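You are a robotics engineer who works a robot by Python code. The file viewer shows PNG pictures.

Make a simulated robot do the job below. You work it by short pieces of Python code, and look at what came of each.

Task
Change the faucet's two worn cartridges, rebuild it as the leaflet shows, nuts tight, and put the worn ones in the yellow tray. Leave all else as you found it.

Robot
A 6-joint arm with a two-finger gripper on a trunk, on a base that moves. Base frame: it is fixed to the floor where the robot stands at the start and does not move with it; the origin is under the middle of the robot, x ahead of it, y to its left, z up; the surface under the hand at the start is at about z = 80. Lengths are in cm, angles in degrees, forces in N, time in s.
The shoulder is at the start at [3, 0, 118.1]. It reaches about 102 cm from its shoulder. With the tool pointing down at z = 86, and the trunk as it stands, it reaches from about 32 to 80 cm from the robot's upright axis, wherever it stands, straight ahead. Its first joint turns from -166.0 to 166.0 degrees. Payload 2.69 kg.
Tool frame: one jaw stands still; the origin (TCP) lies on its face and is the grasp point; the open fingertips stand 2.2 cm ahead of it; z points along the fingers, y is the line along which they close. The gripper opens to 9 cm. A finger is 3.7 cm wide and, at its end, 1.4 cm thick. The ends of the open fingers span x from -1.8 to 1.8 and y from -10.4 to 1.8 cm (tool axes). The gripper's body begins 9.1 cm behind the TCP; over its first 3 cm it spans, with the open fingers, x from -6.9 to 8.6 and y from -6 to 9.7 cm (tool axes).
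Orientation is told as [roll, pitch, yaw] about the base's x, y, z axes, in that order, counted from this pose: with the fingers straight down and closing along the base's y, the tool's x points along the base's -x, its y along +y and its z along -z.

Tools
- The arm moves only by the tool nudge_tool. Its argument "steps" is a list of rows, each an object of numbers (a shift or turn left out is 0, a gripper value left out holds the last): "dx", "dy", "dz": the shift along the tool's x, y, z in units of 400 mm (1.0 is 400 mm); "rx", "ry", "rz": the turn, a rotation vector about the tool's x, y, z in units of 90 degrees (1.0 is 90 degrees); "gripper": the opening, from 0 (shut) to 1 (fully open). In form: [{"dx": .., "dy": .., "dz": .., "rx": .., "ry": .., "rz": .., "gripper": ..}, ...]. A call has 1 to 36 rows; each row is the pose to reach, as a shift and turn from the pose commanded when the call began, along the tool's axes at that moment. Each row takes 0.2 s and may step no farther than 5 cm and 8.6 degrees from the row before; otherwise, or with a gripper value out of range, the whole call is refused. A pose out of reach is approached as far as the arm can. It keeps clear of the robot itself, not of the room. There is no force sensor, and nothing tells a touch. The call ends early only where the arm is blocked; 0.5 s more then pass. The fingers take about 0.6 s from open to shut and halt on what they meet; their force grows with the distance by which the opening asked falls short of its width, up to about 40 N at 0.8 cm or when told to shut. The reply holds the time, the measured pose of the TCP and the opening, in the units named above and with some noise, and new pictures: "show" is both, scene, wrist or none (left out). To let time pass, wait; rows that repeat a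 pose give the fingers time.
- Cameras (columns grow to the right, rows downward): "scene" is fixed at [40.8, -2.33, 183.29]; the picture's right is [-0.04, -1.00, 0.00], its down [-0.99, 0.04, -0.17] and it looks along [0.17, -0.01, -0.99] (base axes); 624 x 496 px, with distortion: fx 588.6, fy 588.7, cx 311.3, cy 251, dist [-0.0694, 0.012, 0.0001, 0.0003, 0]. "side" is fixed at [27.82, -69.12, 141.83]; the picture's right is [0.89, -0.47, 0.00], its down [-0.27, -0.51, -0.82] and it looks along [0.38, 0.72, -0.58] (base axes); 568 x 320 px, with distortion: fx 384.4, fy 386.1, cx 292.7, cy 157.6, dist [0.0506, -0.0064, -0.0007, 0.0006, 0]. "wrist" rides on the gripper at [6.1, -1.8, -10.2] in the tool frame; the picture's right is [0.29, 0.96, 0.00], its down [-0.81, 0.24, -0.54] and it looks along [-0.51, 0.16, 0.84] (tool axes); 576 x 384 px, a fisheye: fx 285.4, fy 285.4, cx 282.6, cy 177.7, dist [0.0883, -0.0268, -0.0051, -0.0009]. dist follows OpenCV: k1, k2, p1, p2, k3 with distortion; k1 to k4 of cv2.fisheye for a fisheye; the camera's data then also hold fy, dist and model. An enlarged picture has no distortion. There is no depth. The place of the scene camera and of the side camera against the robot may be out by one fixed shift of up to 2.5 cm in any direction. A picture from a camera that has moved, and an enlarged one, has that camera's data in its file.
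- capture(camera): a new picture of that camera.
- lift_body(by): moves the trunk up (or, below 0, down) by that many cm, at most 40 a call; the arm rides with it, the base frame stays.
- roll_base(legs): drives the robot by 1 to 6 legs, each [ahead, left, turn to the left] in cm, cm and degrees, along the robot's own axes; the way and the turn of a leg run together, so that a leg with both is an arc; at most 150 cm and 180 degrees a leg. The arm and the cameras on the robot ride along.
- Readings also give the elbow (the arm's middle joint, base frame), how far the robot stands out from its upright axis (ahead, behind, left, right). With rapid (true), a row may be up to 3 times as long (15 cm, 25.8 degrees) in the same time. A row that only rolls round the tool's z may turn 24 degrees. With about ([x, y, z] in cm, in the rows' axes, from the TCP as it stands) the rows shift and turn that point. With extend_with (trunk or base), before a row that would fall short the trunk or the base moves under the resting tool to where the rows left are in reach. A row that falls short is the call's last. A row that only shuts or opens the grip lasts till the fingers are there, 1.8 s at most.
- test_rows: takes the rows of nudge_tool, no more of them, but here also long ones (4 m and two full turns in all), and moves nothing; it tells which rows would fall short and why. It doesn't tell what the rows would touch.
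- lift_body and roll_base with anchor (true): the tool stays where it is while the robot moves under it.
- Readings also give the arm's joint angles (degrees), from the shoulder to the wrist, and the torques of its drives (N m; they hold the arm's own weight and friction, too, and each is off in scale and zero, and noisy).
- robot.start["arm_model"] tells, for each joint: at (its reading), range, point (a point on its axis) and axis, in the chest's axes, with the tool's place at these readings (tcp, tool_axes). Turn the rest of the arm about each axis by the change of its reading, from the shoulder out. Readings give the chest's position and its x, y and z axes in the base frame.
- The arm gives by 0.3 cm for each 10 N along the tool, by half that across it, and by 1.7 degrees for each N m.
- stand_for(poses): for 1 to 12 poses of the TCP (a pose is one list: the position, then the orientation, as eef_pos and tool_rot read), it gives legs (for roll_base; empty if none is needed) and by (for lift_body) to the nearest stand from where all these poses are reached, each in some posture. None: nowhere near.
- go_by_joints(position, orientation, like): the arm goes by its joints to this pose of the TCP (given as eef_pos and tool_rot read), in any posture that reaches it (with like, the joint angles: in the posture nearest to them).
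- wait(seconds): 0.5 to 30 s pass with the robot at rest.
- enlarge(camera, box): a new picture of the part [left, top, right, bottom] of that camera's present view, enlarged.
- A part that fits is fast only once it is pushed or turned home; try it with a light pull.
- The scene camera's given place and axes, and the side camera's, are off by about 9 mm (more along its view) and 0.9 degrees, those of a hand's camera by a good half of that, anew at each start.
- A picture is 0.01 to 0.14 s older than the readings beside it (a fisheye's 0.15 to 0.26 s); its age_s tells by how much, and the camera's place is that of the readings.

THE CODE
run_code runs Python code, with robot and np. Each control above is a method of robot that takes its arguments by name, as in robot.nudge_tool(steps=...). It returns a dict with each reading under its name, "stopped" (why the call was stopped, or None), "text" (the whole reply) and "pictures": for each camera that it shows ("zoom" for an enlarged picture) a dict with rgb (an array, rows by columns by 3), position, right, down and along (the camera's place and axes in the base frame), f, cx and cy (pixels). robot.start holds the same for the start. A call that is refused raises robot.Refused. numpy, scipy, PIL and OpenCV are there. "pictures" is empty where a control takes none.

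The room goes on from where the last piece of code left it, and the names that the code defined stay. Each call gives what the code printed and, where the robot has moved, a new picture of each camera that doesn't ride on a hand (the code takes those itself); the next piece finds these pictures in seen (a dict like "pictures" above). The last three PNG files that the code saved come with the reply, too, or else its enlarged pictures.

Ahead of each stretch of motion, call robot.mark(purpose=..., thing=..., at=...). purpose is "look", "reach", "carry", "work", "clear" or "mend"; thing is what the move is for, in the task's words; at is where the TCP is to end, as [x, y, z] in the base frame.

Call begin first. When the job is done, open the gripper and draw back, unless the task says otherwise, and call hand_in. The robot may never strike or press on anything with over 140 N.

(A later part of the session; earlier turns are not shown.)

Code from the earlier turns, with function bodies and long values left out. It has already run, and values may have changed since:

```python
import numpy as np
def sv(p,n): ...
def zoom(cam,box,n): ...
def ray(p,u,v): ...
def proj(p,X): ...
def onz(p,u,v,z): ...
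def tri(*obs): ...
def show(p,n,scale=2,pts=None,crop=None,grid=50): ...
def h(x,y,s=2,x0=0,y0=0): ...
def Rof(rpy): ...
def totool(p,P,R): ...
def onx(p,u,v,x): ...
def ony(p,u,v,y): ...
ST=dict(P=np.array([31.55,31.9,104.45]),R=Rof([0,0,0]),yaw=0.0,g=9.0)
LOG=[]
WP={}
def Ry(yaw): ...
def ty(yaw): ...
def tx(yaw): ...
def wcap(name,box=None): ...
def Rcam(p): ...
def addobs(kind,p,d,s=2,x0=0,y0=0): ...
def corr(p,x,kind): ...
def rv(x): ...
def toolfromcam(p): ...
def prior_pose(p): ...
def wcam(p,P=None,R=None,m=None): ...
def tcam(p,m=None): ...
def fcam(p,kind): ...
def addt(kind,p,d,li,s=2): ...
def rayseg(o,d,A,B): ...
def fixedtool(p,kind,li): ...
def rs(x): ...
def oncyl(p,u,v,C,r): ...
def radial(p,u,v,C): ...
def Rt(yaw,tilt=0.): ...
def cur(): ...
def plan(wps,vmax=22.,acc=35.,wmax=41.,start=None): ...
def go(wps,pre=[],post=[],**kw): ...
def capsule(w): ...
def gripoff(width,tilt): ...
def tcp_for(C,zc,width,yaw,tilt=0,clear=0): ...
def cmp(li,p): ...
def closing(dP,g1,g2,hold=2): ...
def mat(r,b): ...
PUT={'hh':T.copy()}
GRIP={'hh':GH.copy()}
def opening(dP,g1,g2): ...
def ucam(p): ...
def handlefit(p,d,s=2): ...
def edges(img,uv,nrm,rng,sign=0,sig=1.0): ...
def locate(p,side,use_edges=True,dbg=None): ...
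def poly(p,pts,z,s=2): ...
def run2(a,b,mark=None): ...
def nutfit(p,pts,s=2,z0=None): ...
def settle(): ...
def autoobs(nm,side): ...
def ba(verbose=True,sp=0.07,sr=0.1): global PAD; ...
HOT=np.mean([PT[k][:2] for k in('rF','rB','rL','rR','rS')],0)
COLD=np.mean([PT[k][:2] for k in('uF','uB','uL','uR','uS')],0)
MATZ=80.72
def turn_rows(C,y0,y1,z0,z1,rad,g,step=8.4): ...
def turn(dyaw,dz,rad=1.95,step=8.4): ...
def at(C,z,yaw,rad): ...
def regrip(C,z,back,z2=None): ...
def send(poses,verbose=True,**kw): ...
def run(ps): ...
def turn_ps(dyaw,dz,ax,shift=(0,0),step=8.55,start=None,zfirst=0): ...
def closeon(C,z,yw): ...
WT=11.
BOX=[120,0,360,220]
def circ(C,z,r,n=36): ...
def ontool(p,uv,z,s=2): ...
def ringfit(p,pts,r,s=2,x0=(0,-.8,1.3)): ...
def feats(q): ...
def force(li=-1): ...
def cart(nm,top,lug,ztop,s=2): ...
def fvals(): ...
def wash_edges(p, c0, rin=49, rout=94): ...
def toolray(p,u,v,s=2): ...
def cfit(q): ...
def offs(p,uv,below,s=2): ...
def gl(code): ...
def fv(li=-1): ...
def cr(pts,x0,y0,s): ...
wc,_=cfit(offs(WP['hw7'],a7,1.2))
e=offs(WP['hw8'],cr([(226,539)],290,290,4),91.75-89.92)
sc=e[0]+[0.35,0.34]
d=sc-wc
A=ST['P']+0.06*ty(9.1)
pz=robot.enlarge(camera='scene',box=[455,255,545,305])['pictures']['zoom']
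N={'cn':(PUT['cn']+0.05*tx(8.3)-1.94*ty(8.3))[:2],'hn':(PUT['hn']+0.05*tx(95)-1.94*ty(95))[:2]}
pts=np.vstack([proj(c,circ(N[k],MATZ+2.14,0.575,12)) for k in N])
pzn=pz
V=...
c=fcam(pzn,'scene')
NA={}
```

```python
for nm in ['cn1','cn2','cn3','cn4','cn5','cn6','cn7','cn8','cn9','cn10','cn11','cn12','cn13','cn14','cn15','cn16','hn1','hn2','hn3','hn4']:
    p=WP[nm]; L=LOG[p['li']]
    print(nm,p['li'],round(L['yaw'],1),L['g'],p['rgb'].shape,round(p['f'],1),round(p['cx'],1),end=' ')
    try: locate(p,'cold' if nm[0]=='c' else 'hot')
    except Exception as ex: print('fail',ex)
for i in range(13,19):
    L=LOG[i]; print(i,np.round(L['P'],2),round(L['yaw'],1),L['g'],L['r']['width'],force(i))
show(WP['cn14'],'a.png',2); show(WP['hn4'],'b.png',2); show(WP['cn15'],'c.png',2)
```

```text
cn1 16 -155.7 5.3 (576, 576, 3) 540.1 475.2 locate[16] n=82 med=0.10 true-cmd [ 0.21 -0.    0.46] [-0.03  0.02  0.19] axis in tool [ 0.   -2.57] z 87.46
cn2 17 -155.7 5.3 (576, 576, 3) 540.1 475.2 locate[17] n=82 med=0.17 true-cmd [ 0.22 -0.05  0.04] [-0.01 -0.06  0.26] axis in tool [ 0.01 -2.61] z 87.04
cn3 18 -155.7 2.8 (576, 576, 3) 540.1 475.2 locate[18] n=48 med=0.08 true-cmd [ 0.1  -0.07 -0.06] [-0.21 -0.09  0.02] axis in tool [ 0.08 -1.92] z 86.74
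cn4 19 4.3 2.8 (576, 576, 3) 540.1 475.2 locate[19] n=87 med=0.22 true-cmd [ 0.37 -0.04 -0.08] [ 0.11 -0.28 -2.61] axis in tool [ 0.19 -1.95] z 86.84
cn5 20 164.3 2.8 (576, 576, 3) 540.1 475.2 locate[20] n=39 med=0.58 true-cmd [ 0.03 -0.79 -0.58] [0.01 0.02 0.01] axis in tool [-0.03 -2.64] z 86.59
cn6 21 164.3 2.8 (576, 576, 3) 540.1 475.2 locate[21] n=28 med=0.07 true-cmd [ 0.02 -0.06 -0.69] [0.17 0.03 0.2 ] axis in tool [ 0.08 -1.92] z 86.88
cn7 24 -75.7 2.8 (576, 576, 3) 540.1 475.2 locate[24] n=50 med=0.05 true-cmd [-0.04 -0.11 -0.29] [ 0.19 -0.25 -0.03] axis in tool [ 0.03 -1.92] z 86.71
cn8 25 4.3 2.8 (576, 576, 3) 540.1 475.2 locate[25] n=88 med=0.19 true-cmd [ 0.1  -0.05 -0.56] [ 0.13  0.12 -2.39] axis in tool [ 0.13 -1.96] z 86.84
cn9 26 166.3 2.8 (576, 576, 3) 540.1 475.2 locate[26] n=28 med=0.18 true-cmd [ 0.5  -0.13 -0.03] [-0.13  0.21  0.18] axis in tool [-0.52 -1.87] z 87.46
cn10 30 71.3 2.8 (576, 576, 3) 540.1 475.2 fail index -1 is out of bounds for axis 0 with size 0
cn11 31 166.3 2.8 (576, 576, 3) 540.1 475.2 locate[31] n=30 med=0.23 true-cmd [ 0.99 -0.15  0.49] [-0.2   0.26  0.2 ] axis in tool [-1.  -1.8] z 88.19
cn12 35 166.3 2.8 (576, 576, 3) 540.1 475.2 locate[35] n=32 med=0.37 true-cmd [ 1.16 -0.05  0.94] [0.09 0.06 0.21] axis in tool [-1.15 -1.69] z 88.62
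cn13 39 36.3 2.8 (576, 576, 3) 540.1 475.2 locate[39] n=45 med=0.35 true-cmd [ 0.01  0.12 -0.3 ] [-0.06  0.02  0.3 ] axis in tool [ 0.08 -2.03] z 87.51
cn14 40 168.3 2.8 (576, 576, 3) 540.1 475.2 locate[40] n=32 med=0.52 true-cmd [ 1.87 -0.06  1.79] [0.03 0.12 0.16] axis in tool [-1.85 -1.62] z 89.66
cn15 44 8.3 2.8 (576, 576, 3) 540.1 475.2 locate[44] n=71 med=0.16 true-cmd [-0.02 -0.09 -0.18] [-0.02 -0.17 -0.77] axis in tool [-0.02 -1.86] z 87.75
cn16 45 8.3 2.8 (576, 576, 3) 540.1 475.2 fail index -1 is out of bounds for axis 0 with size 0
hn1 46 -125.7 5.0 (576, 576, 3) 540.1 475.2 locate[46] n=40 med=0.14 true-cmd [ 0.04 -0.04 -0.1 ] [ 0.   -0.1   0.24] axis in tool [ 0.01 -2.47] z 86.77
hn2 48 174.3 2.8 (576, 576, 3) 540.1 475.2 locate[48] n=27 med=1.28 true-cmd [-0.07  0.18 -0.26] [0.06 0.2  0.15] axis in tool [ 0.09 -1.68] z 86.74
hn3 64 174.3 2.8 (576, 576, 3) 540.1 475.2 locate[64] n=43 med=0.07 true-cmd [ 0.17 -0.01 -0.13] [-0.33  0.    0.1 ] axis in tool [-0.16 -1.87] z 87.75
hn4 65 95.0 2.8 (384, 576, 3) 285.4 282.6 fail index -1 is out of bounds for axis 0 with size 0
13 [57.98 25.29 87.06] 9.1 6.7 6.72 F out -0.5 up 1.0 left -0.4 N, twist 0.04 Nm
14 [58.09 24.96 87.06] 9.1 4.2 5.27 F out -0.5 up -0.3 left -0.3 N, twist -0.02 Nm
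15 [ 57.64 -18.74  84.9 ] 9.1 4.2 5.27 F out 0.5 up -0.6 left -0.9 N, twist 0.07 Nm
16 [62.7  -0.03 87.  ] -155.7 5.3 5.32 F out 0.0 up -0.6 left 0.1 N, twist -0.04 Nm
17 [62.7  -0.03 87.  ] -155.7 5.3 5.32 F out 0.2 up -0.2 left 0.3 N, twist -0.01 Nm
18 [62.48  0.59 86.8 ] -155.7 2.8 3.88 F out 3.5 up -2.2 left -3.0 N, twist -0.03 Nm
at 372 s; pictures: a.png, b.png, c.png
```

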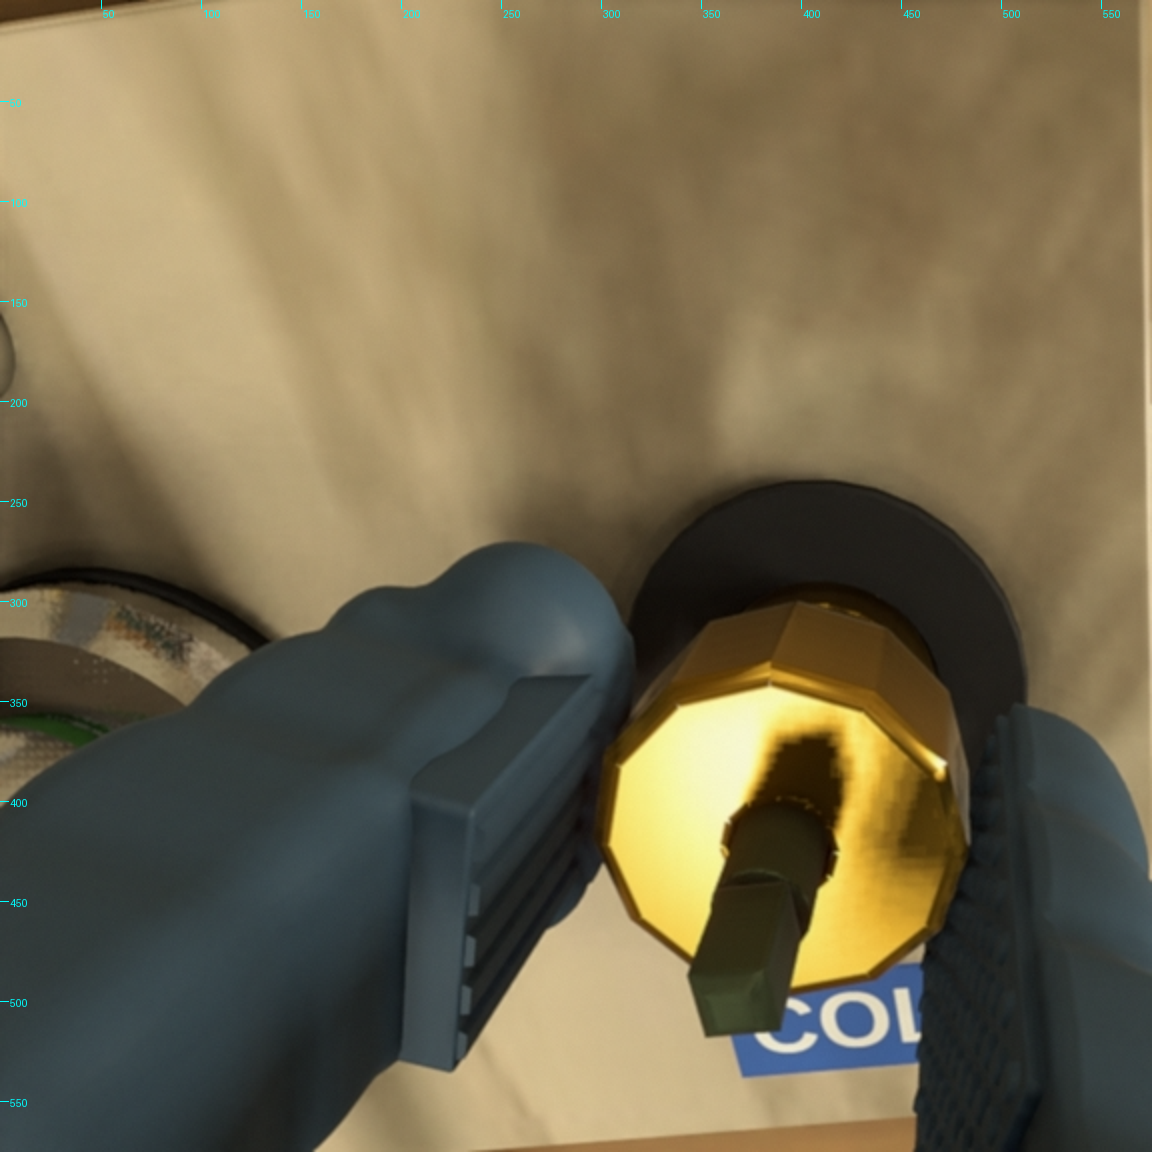

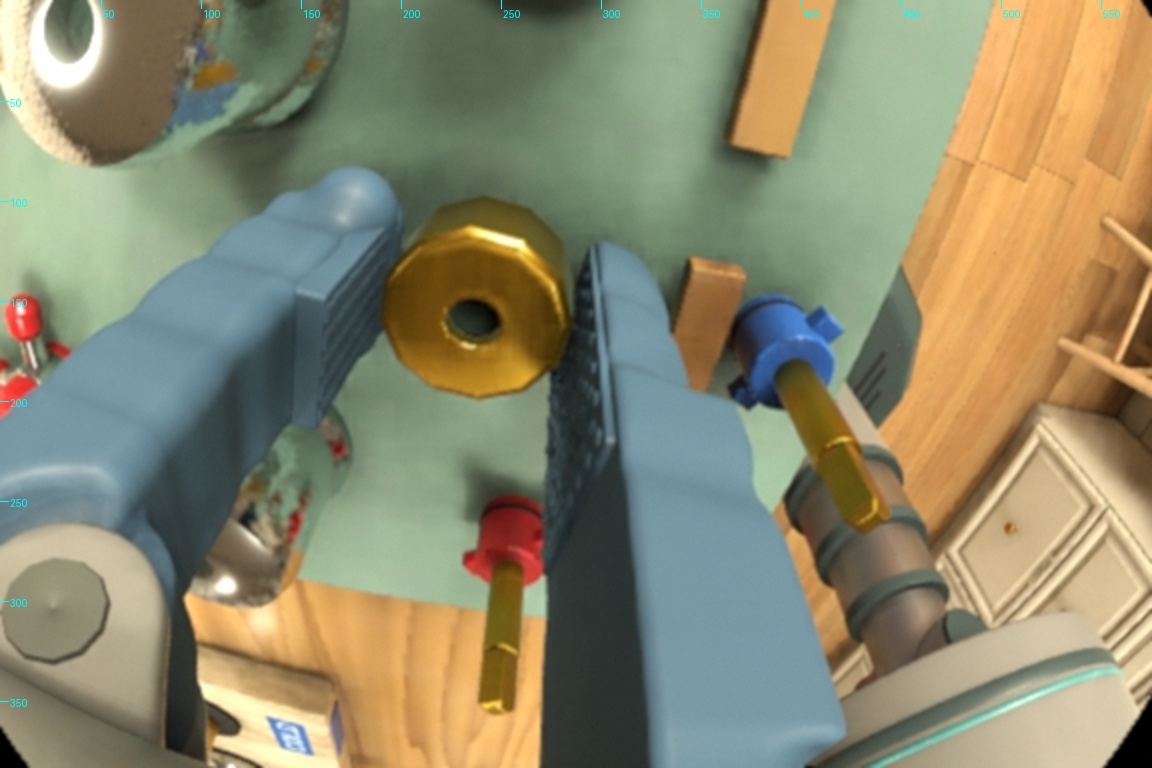

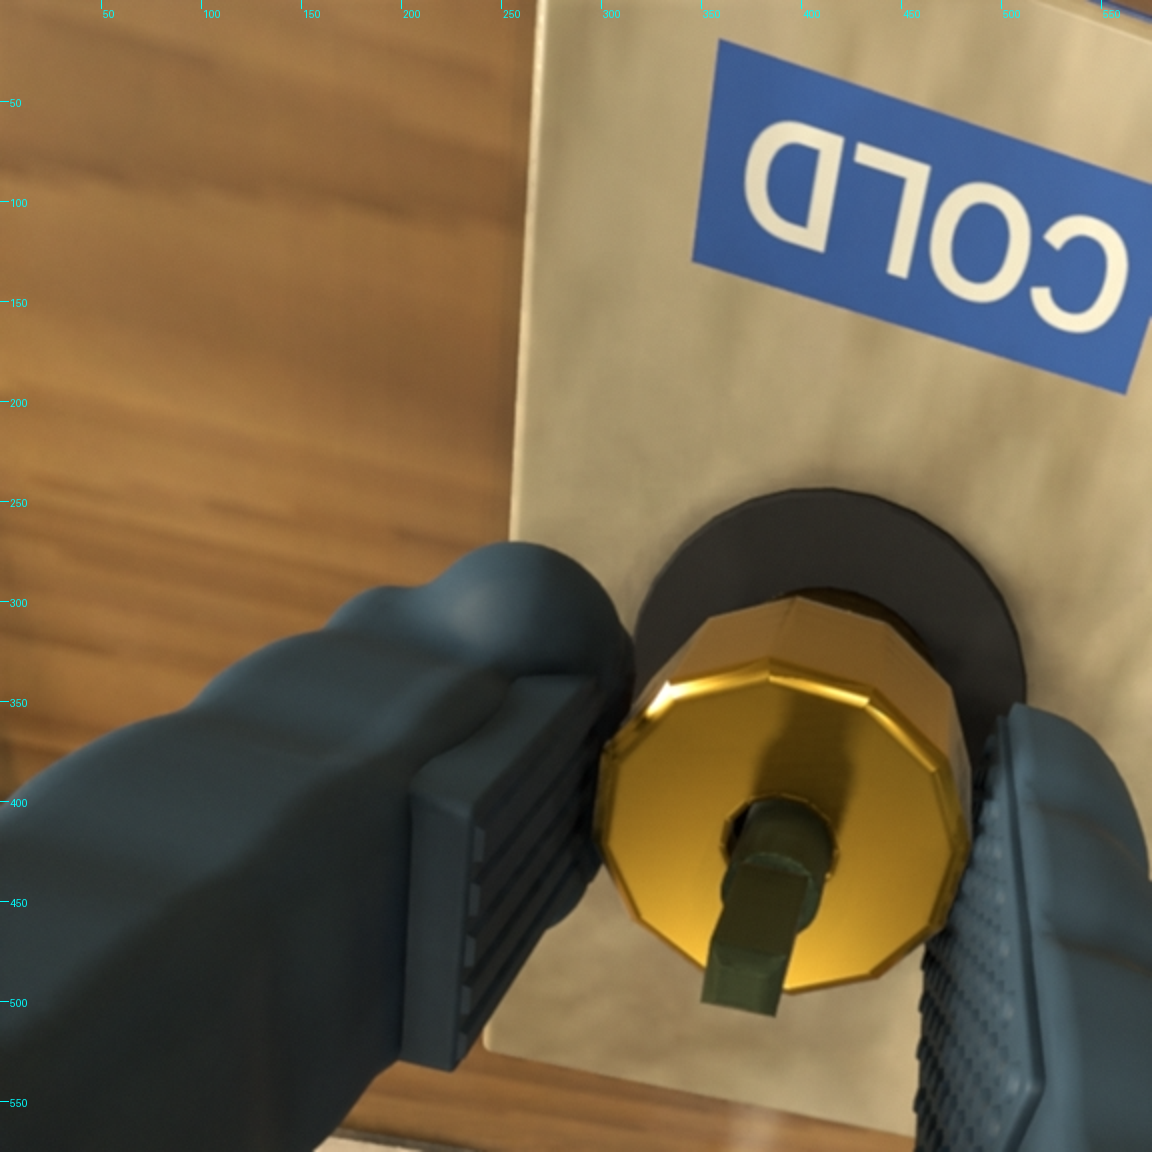

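```python
NBOX=[90,0,330,220]
yw=9.1
T=ST['P'].copy()
robot.mark(purpose='clear',thing='washer',at=[float(T[0]),float(T[1]+0.3),95.0])
rel=[(T,yw,WT,2.4),(T+0.15*ty(yw)+[0,0,0.15],yw,WT,2.4),(T+0.28*ty(yw)+[0,0,0.7],yw,WT,2.4)]
yn=95.2
G=np.r_[N['hn'],83.25]+2.42*ty(yn)
top=T+0.28*ty(yw); top[2]=96.5
ps=plan([dict(p=top,yaw=yw,tilt=WT,g=2.4,r=2.5),dict(p=np.r_[55.2,0.0,96.5],yaw=52,tilt=4,g=5.0,r=5),dict(p=np.r_[G[:2],92.0],yaw=yn,tilt=0,g=5.0,r=3.0),dict(p=np.r_[G[:2],86.0],yaw=yn,tilt=0,g=5.0,r=0.3),dict(p=G,yaw=yn,tilt=0,g=5.0,v=7)],start=rel[-1])
for q in ps: print(np.round(q[0],2),round(q[1],1),round(q[2],1),round(q[3],2))
k=3
ps2=ps+[ps[-1]]*2
run2(rel+ps2[:k],ps2[k:],dict(purpose='reach',thing='nut',at=[float(x) for x in np.round(G,2)]))
print(force())
wcap('hn5',NBOX)
show(WP['hn5'],'a.png',2)
pz=robot.enlarge(camera='scene',box=[135,232,190,287])['pictures']['zoom']; show(pz,'b.png',2)
```

```text
[58.32 23.42 89.1 ] 9.1 11.0 2.4
[58.32 23.42 91.14] 9.1 11.0 2.4
[58.32 23.39 94.54] 9.2 11.0 2.4
[57.88 20.14 96.5 ] 15.1 10.0 5.0
[57.31 15.84 96.5 ] 23.0 8.7 5.0
[56.74 11.54 96.5 ] 30.9 7.5 5.0
[56.16  7.24 96.5 ] 38.7 6.2 5.0
[55.59  2.94 96.47] 46.5 4.9 5.0
[55.   -1.35 96.19] 53.8 3.9 5.0
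[54.38 -5.6  95.63] 60.3 3.2 5.0
[53.76 -9.85 94.98] 66.6 2.6 5.0
[ 53.15 -14.09  94.32] 72.9 2.1 5.0
[ 52.53 -18.34  93.67] 79.2 1.5 5.0
[ 51.91 -22.58  93.01] 85.5 0.9 5.0
[ 51.29 -26.82  92.32] 91.7 0.3 5.0
[ 50.96 -29.13  89.47] 95.2 0.0 5.0
[ 50.95 -29.15  86.82] 95.2 0.0 5.0
[ 50.95 -29.15  85.31] 95.2 0.0 5.0
[ 50.95 -29.15  83.93] 95.2 0.0 5.0
[ 50.95 -29.15  83.25] 95.2 0.0 5.0
[103] t 377.9 rows 25 stopped None | cmd [ 50.95 -29.15  83.25] 95.2 0.0 | err [ 0.02 -0.08 -0.1 ] [0.18 0.22 0.1 ] w 5.0
   q [31.4, 54.6, 0.0, 98.4, 0.1, 27.0, -126.8] tau [1.14, -30.81, -0.84, -5.76, -0.07, -0.14, 0.05] chest [0.32, -0.19, 118.49]
F out -0.2 up 0.4 left 0.6 N, twist 0.05 Nm
at 378 s; pictures: scene, side, a.png, b.png
```

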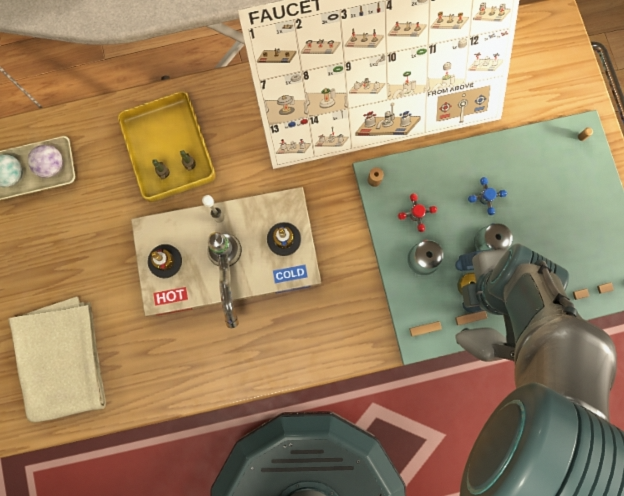

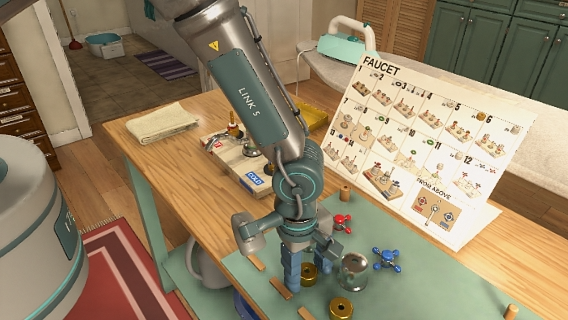

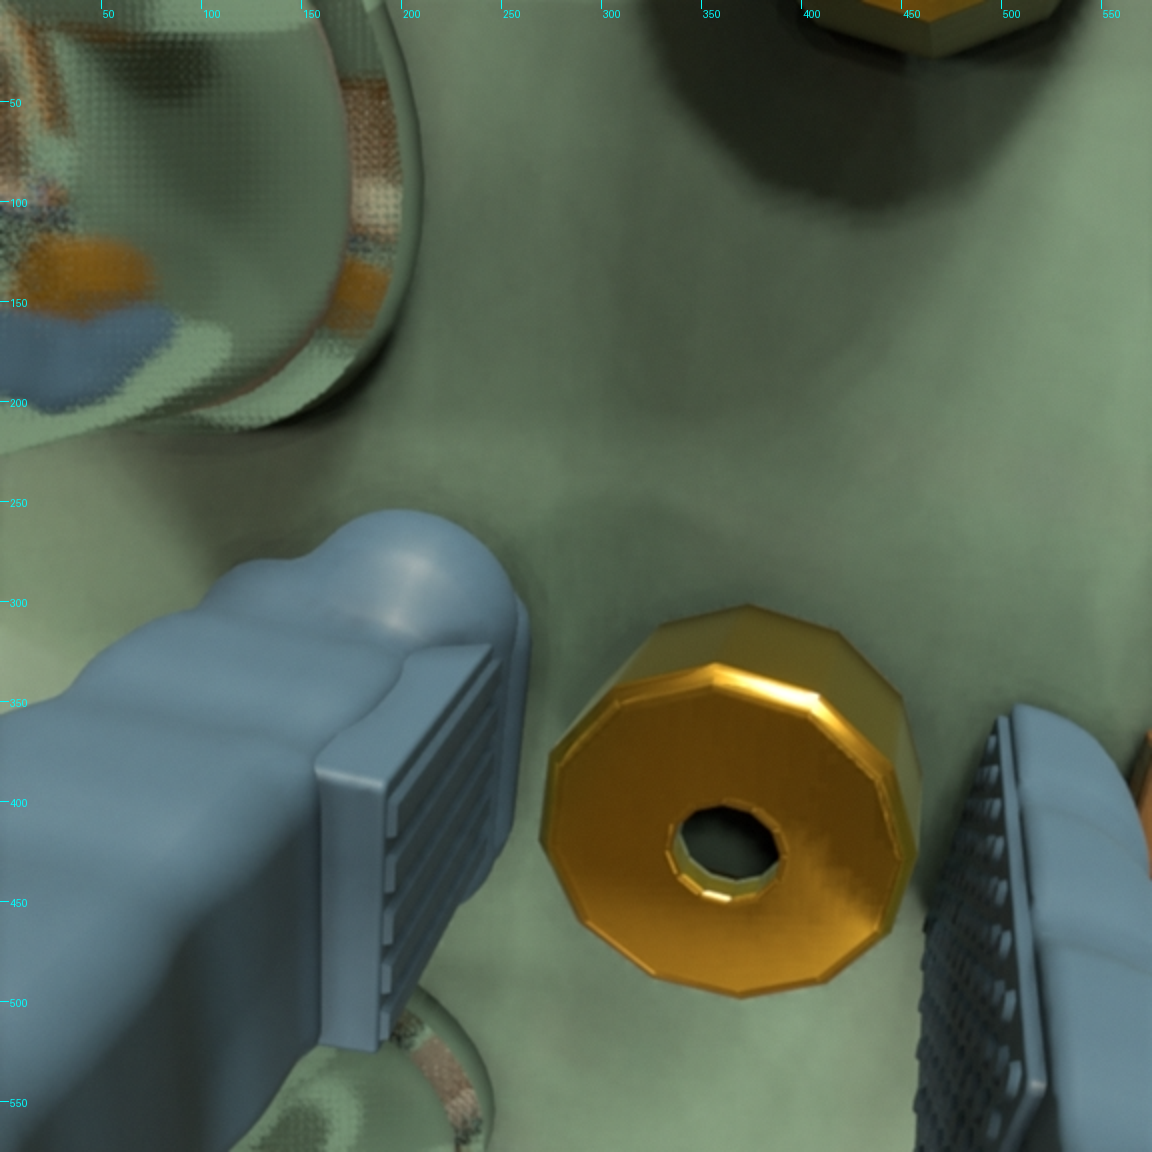

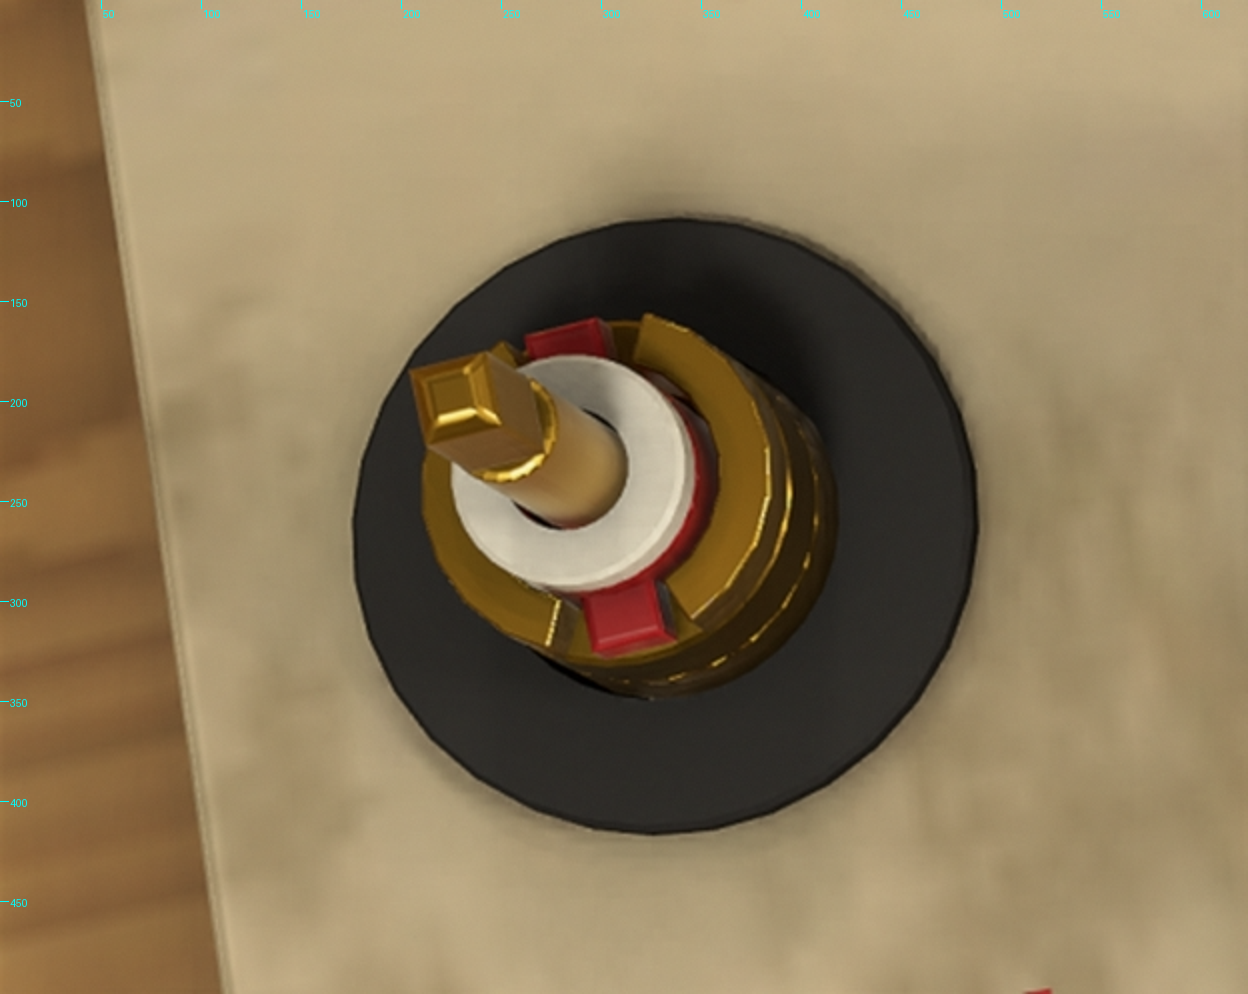

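```python
def nutoff(p,pts,below=None):
    if below is None:
        rs=[cfit(offs(p,pts,b))[1] for b in (0.0,1.0)]
        below=(2.03-rs[0])/(rs[1]-rs[0])
    q=offs(p,pts,below); cc_,rr_=cfit(q)
    ang=np.degrees(np.arctan2(*(q-cc_).T[::-1]))
    a_=np.degrees(np.angle(np.exp(1j*np.radians((ang-15)*12)).mean()))/12
    print('nut centre',cc_,'r',round(rr_,3),'below',round(below,2),'flat err',round(a_,1))
    return cc_,below,a_
v5=[(713,663),(820,693),(892,768),(918,857),(892,934),(826,983),(741,998),(653,977),(580,922),(539,838),(550,751),(613,687)]
nutoff(WP['hn5'],v5); cc_,_,_=nutoff(WP['hn5'],v5,0.36)
v15=[(768,659),(874,688),(944,763),(970,851),(943,929),(879,978),(793,994),(634,918),(594,832),(604,746),(666,682)]
nutoff(WP['cn15'],v15); nutoff(WP['cn15'],v15,0.31)
yn=ST['yaw']
dP=(cc_[0]-0.0)*0.7*tx(yn)+(cc_[1]+1.97)*ty(yn)+np.array([0,0,-0.05])
print(dP)
run(closing(dP,4.2,2.8))
GRIP['hn_b']=ST['P'].copy()
wcap('hn6',NBOX)
show(WP['hn6'],'a.png',2)
```

```text
nut centre [-0.1  -2.46] r 2.03 below 0.31 flat err 0.4
nut centre [-0.12 -2.46] r 2.039 below 0.36 flat err 0.4
nut centre [ 0.09 -1.93] r 2.03 below 0.37 flat err -0.2
nut centre [ 0.13 -1.93] r 2.018 below 0.31 flat err -0.2
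[ 0.48  0.13 -0.05]
[104] t 379.5 rows 5 stopped None | cmd [ 51.43 -29.02  83.2 ] 95.2 0.0 | err [-0.04 -0.04 -0.13] [ 0.41 -0.06 -0.  ] w 3.89
   q [31.2, 55.0, 0.0, 97.9, 0.7, 27.0, -127.0] tau [0.9, -31.18, -0.82, -6.27, 0.04, -0.12, -0.03] chest [0.33, -0.2, 118.49]
at 380 s; pictures: scene, side, a.png
```

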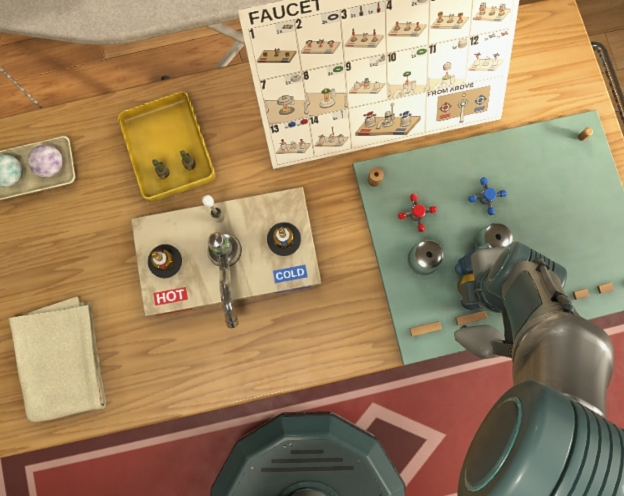

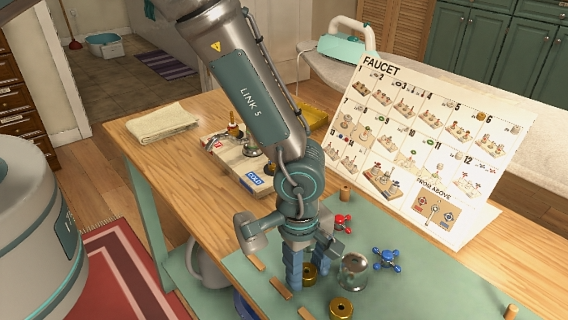

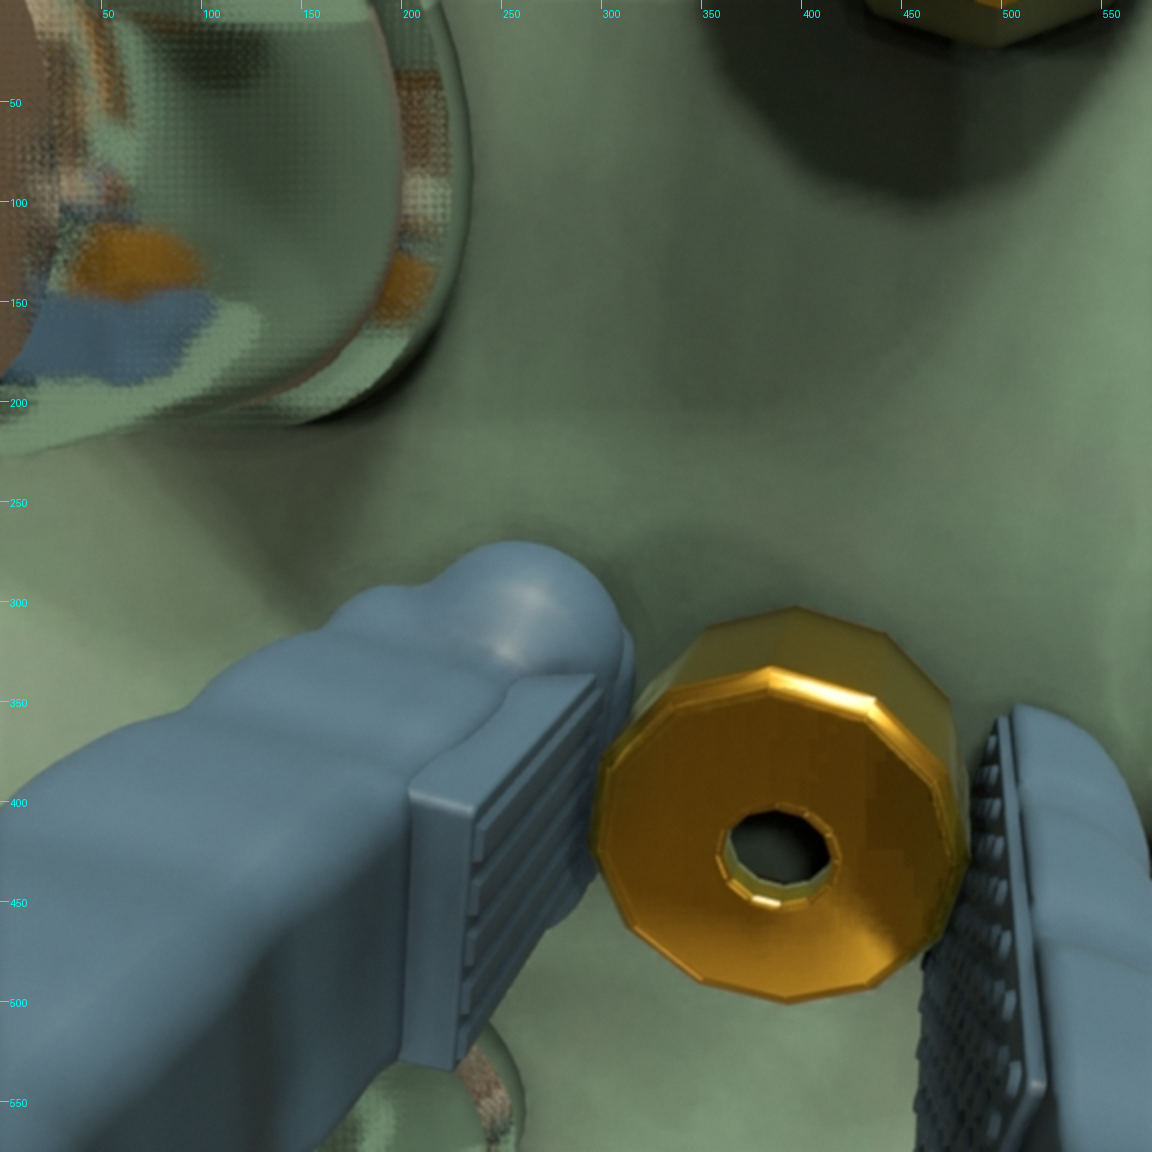

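```python
v6=[(769,666),(876,698),(945,770),(969,860),(941,937),(875,987),(789,1003),(700,982),(629,927),(591,839),(602,756),(666,691)]
nc,nb_,_=nutoff(WP['hn6'],v6)
Y0=182.0
Ch=np.array([58.55,22.41]); Cc=np.array([61.86,2.31])
H=np.r_[58.53,22.33,91.05]-nc[0]*tx(Y0)-nc[1]*ty(Y0)
print(H)
P=ST['P'].copy()
wps=[dict(p=np.r_[P[:2],92.5],yaw=ST['yaw'],tilt=0,g=2.8,r=3.0),dict(p=np.r_[55.5,1.0,96.8],yaw=147,tilt=0,g=2.8,r=5),dict(p=np.r_[H[:2],96.8],yaw=Y0,tilt=0,g=2.8,r=2.5),dict(p=H,yaw=Y0,tilt=0,g=2.8,v=9)]
ps=plan(wps)
for q in ps: print(np.round(q[0],2),round(q[1],1))
print(send(ps,test=True))
```

```text
nut centre [ 0.05 -1.92] r 2.03 below 0.26 flat err 0.2
[58.55 20.41 91.05]
[ 51.43 -29.02  83.85] 95.2
[ 51.43 -29.02  85.79] 95.2
[ 51.43 -29.02  89.02] 95.2
[ 51.66 -27.35  92.56] 98.1
[ 52.22 -23.24  93.33] 105.2
[ 52.78 -19.09  93.92] 112.3
[ 53.34 -14.94  94.52] 119.5
[ 53.9  -10.79  95.11] 126.7
[54.47 -6.64 95.71] 133.8
[55.03 -2.48 96.29] 141.0
[55.63  1.69 96.67] 148.3
[56.26  5.87 96.8 ] 155.8
[56.92 10.05 96.8 ] 163.3
[57.57 14.19 96.8 ] 170.8
[58.08 17.44 96.8 ] 176.6
[58.39 19.41 96.47] 180.2
[58.54 20.34 95.08] 181.9
[58.55 20.41 93.35] 182.0
[58.55 20.41 91.7 ] 182.0
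[58.55 20.41 91.05] 182.0
{'stopped': None, 'text': 'every row is in reach', 'every row is in reach': '', 'pictures': {}}
at 380 s; pictures: scene, side
```

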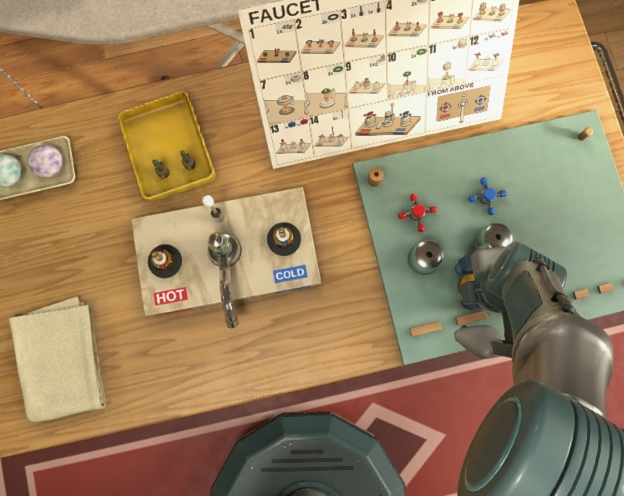

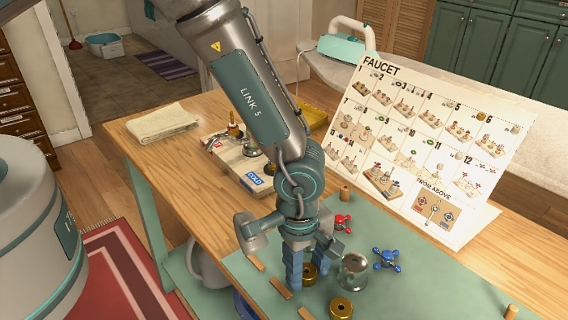

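```python
robot.mark(purpose='carry',thing='nut',at=[float(H[0]),float(H[1]),87.5])
run(ps+[ps[-1]]*3)
print(force())
wcap('hn7',NBOX)
try: locate(WP['hn7'],'hot')
except Exception as ex: print(ex)
show(WP['hn7'],'a.png',2)
```

```text
[105] t 384.8 rows 23 stopped None | cmd [58.55 20.41 91.05] 182.0 0.0 | err [-0.05  0.05 -0.05] [-0.1 -0.1 -0.1] w 3.89
   q [-20.2, 48.7, 0.0, 94.2, -0.2, 36.8, -161.5] tau [0.96, -32.01, -0.94, -7.38, 0.08, -0.13, -0.01] chest [0.46, 0.18, 118.63]
F out 0.1 up -1.7 left 0.3 N, twist -0.01 Nm
locate[105] n=36 med=1.52 true-cmd [-2.38 -0.9  -4.78] [-0.06 -0.11 -0.06] axis in tool [ 2.49 -2.76] z 86.27
at 385 s; pictures: scene, side, a.png
```

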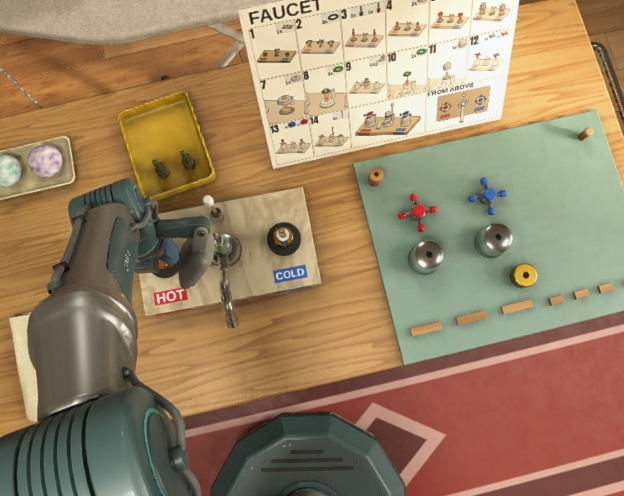

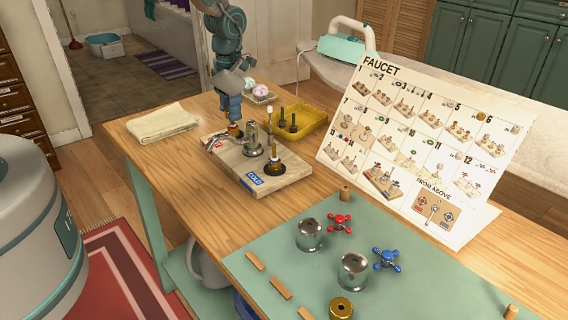

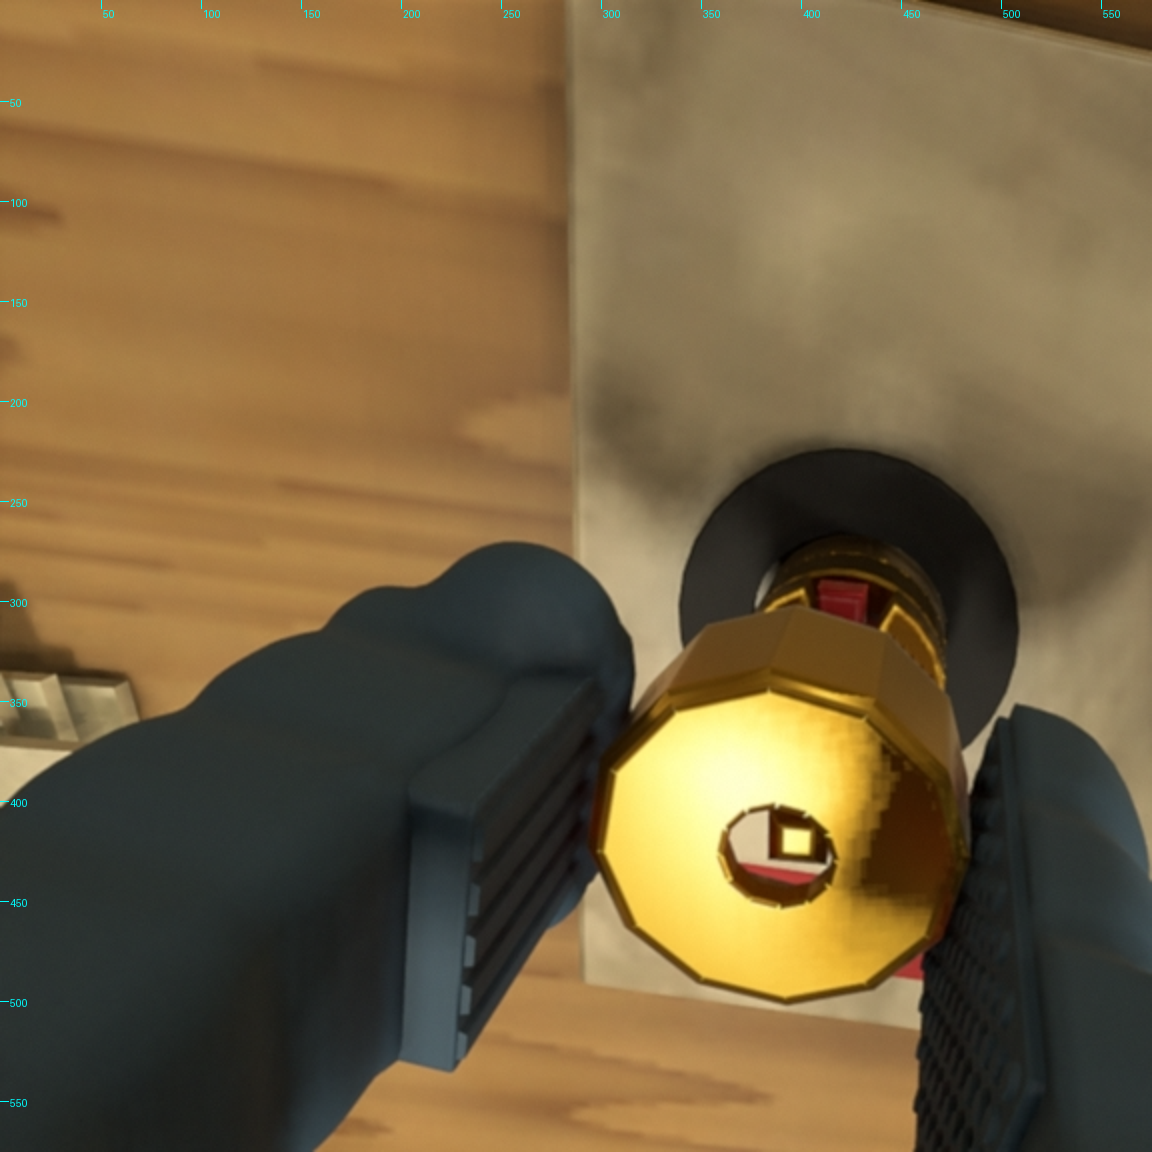

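```python
import cv2
from scipy.ndimage import map_coordinates
def gasket(p,C,ztrue=None,ang=(-80,80),r0=2.87,dbg=None):
    # outer edge of the black gasket, in hand axes
    P=np.array(p['cP']); L=LOG[p['li']]; yw_=L['yaw']; cam=wcam(p,P,np.array(p['cR']))
    z=P[2]-0.1 if ztrue is None else ztrue
    zz=P[2]-(z-82.66)
    im=p['rgb'].astype(float).sum(2)
    pts=[]
    for a in np.arange(ang[0],ang[1]+1,4):
        d=np.cos(np.radians(a))*tx(yw_)+np.sin(np.radians(a))*ty(yw_)
        rs=np.arange(r0-0.45,r0+0.45,0.01)
        X=np.r_[C,zz]+rs[:,None]*d
        uv=proj(cam,X); v=map_coordinates(im,[uv[:,1],uv[:,0]],order=1)
        g=v[8:]-v[:-8]; i=np.argmax(g)
        if g[i]>70 and v[i]<170: pts.append(uv[i+4]*2)
    q=offs(p,pts,z-82.66); cc_,rr_=cfit(q)
    for _ in range(2):
        e=np.abs(np.linalg.norm(q-cc_,axis=1)-rr_); q=q[e<max(0.03,2.5*np.median(e))]; cc_,rr_=cfit(q)
    print('gasket n',len(q),'axis',cc_,'r',round(rr_,3))
    return cc_,rr_
gasket(WP['hw9'],HOT,90.82); gasket(WP['hw7'],HOT,92.05); gasket(WP['bn3'],COLD,90.49,ang=(-60,80)); gasket(WP['cn15'],COLD,87.75,ang=(-60,70))
gasket(WP['hn7'],HOT,90.95)
print('tip',offs(WP['hn7'],[(796,841)],90.95-90.06))
hole=[(720,848),(727,823),(747,807),(776,803),(806,810),(829,830),(838,858),(831,885),(810,904),(781,909),(751,901),(729,878)]
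print('hole',cfit(offs(WP['hn7'],hole,0.2)))
```

```text
gasket n 41 axis [-0.19 -0.61] r 2.89
gasket n 41 axis [-0.25 -0.78] r 2.892
gasket n 33 axis [-0.11 -0.68] r 2.887
gasket n 31 axis [ 0.05 -1.86] r 2.825
gasket n 41 axis [ 0.01 -1.84] r 2.86
tip [[-0.14 -1.79]]
hole (array([ 0.  , -1.91]), np.float64(0.6442007831625668))
at 385 s; pictures: none, as the robot has not moved
```

```python
A=ST['P']-0.11*tx(Y0)+0.07*ty(Y0)
print(A)
run([(np.r_[A[:2],z],Y0,0,2.8) for z in (90.95,90.75,90.5,90.2,89.8,89.5)])
print(force()); f=fv()
if f[1]<4:
    run([(np.r_[A[:2],z],Y0,0,2.8) for z in (89.1,88.75,88.4,88.1,87.85,87.7,87.7,87.7)])
    print(force())
wcap('hn8',NBOX)
gasket(WP['hn8'],HOT,ang=(-70,70))
show(WP['hn8'],'a.png',2)
pz=robot.enlarge(camera='side',box=[215,105,255,150])['pictures']['zoom']; show(pz,'b.png',3,crop=[150,0,400,260])
```

```text
[58.44 20.33 91.05]
[106] t 386.4 rows 6 stopped None | cmd [58.44 20.33 89.5 ] 182.0 0 | err [ 0.04 -0.14 -0.2 ] [-0.1 -0.1 -0.1] w 3.89
   q [-20.1, 50.1, 0.0, 94.4, -0.2, 35.2, -161.6] tau [1.19, -32.29, -0.65, -7.54, -0.05, -0.09, 0.0] chest [0.47, 0.18, 118.63]
F out 0.1 up -2.3 left 0.6 N, twist 0.00 Nm
[107] t 388.0 rows 8 stopped None | cmd [58.44 20.33 87.7 ] 182.0 0 | err [-0.06 -0.12 -0.13] [ 0.01 -0.3  -0.2 ] w 3.89
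   q [-20.2, 51.9, 0.0, 94.1, -0.2, 33.5, -161.5] tau [0.75, -30.48, -1.1, -5.81, 0.06, 0.33, -0.04] chest [0.48, 0.18, 118.63]
F out 1.8 up 0.3 left -0.1 N, twist -0.04 Nm
gasket n 36 axis [ 0.23 -2.07] r 2.838
at 388 s; pictures: scene, side, a.png, b.png
```

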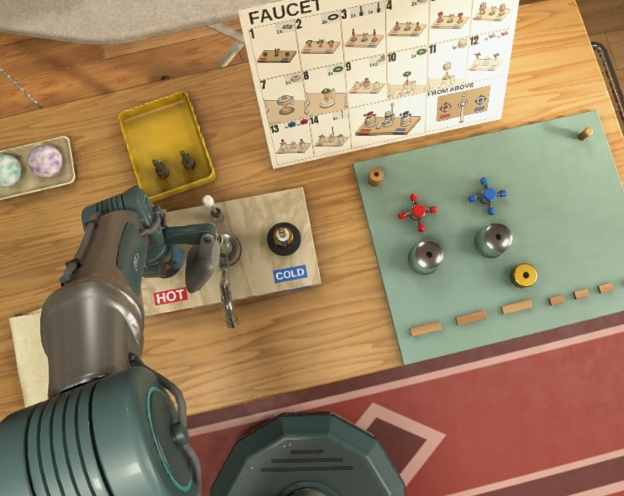

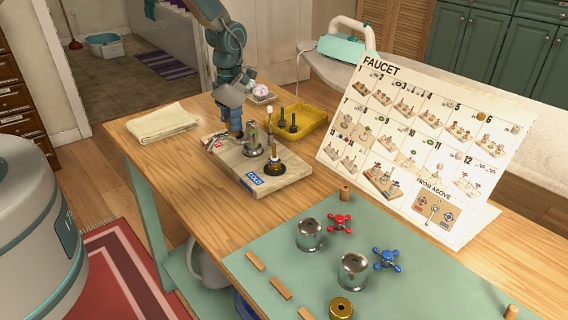

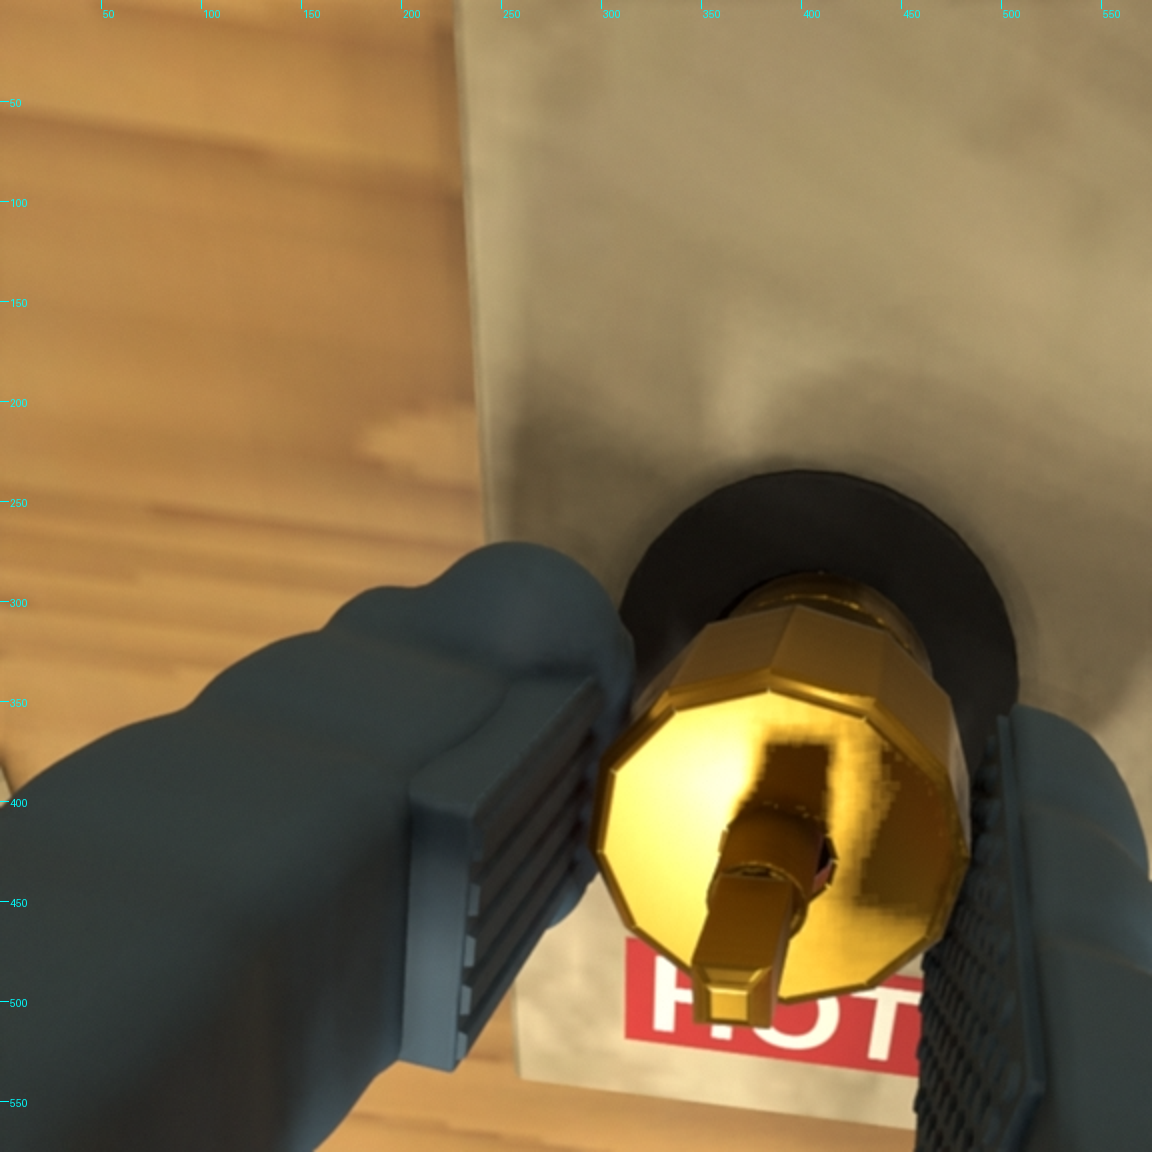

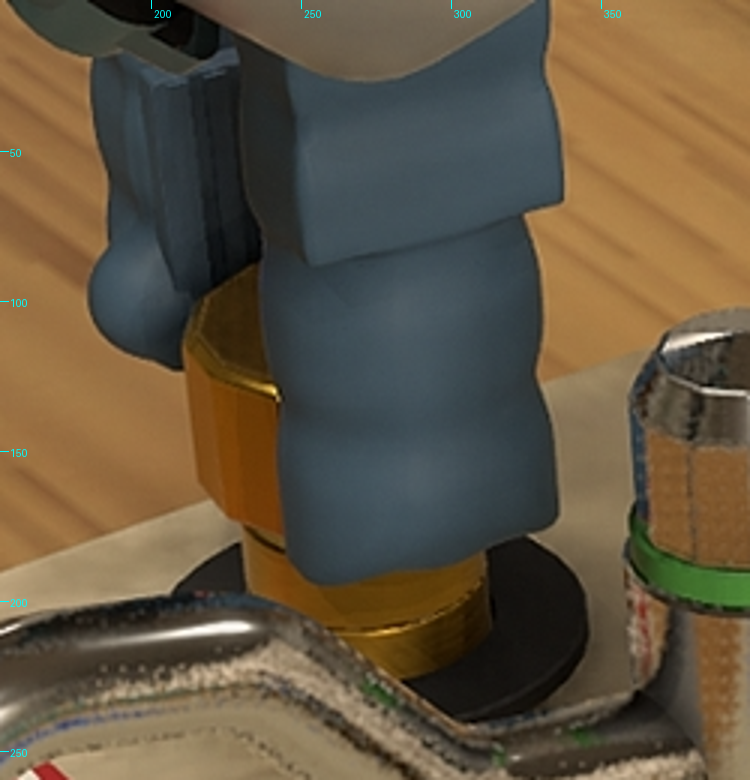

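```python
try: locate(WP['hn8'],'hot')
except Exception as ex: print(ex)
ax=(0.03,-1.92)
A=np.r_[Ch,0]-ax[0]*tx(Y0)-ax[1]*ty(Y0)+[-0.02,-0.02,0]
robot.mark(purpose='work',thing='nut',at=[58.2,24.3,87.25])
run([(np.r_[A[:2],z],Y0,0,2.8) for z in (87.66,87.5,87.35,87.3,87.3)])
print(force())
wcap('hn9',NBOX)
try: locate(WP['hn9'],'hot')
except Exception as ex: print(ex)
gasket(WP['hn9'],HOT,ang=(-70,70))
show(WP['hn9'],'a.png',2)
pz=robot.enlarge(camera='side',box=[215,105,255,150])['pictures']['zoom']; show(pz,'b.png',3,crop=[150,0,400,260])
```

```text
locate[107] n=65 med=0.15 true-cmd [ 1.17 -0.12  1.14] [-0.02 -0.33 -0.2 ] axis in tool [-0.98 -2.17] z 88.84
[108] t 389.1 rows 5 stopped None | cmd [58.57 20.47 87.3 ] 182.0 0 | err [ 0.04 -0.01  0.08] [-0.2  -0.11 -0.  ] w 3.89
   q [-20.2, 52.6, 0.0, 93.2, -0.2, 34.1, -161.6] tau [0.0, -29.28, -0.85, -8.11, 0.18, -0.84, 0.11] chest [0.26, 0.19, 118.59]
F out -3.4 up 4.3 left -1.3 N, twist 0.11 Nm
locate[108] n=56 med=0.12 true-cmd [ 0.95 -0.15  1.09] [-0.15 -0.07 -0.02] axis in tool [-0.89 -2.07] z 88.39
gasket n 36 axis [ 0.23 -2.  ] r 2.813
at 389 s; pictures: scene, side, a.png, b.png
```

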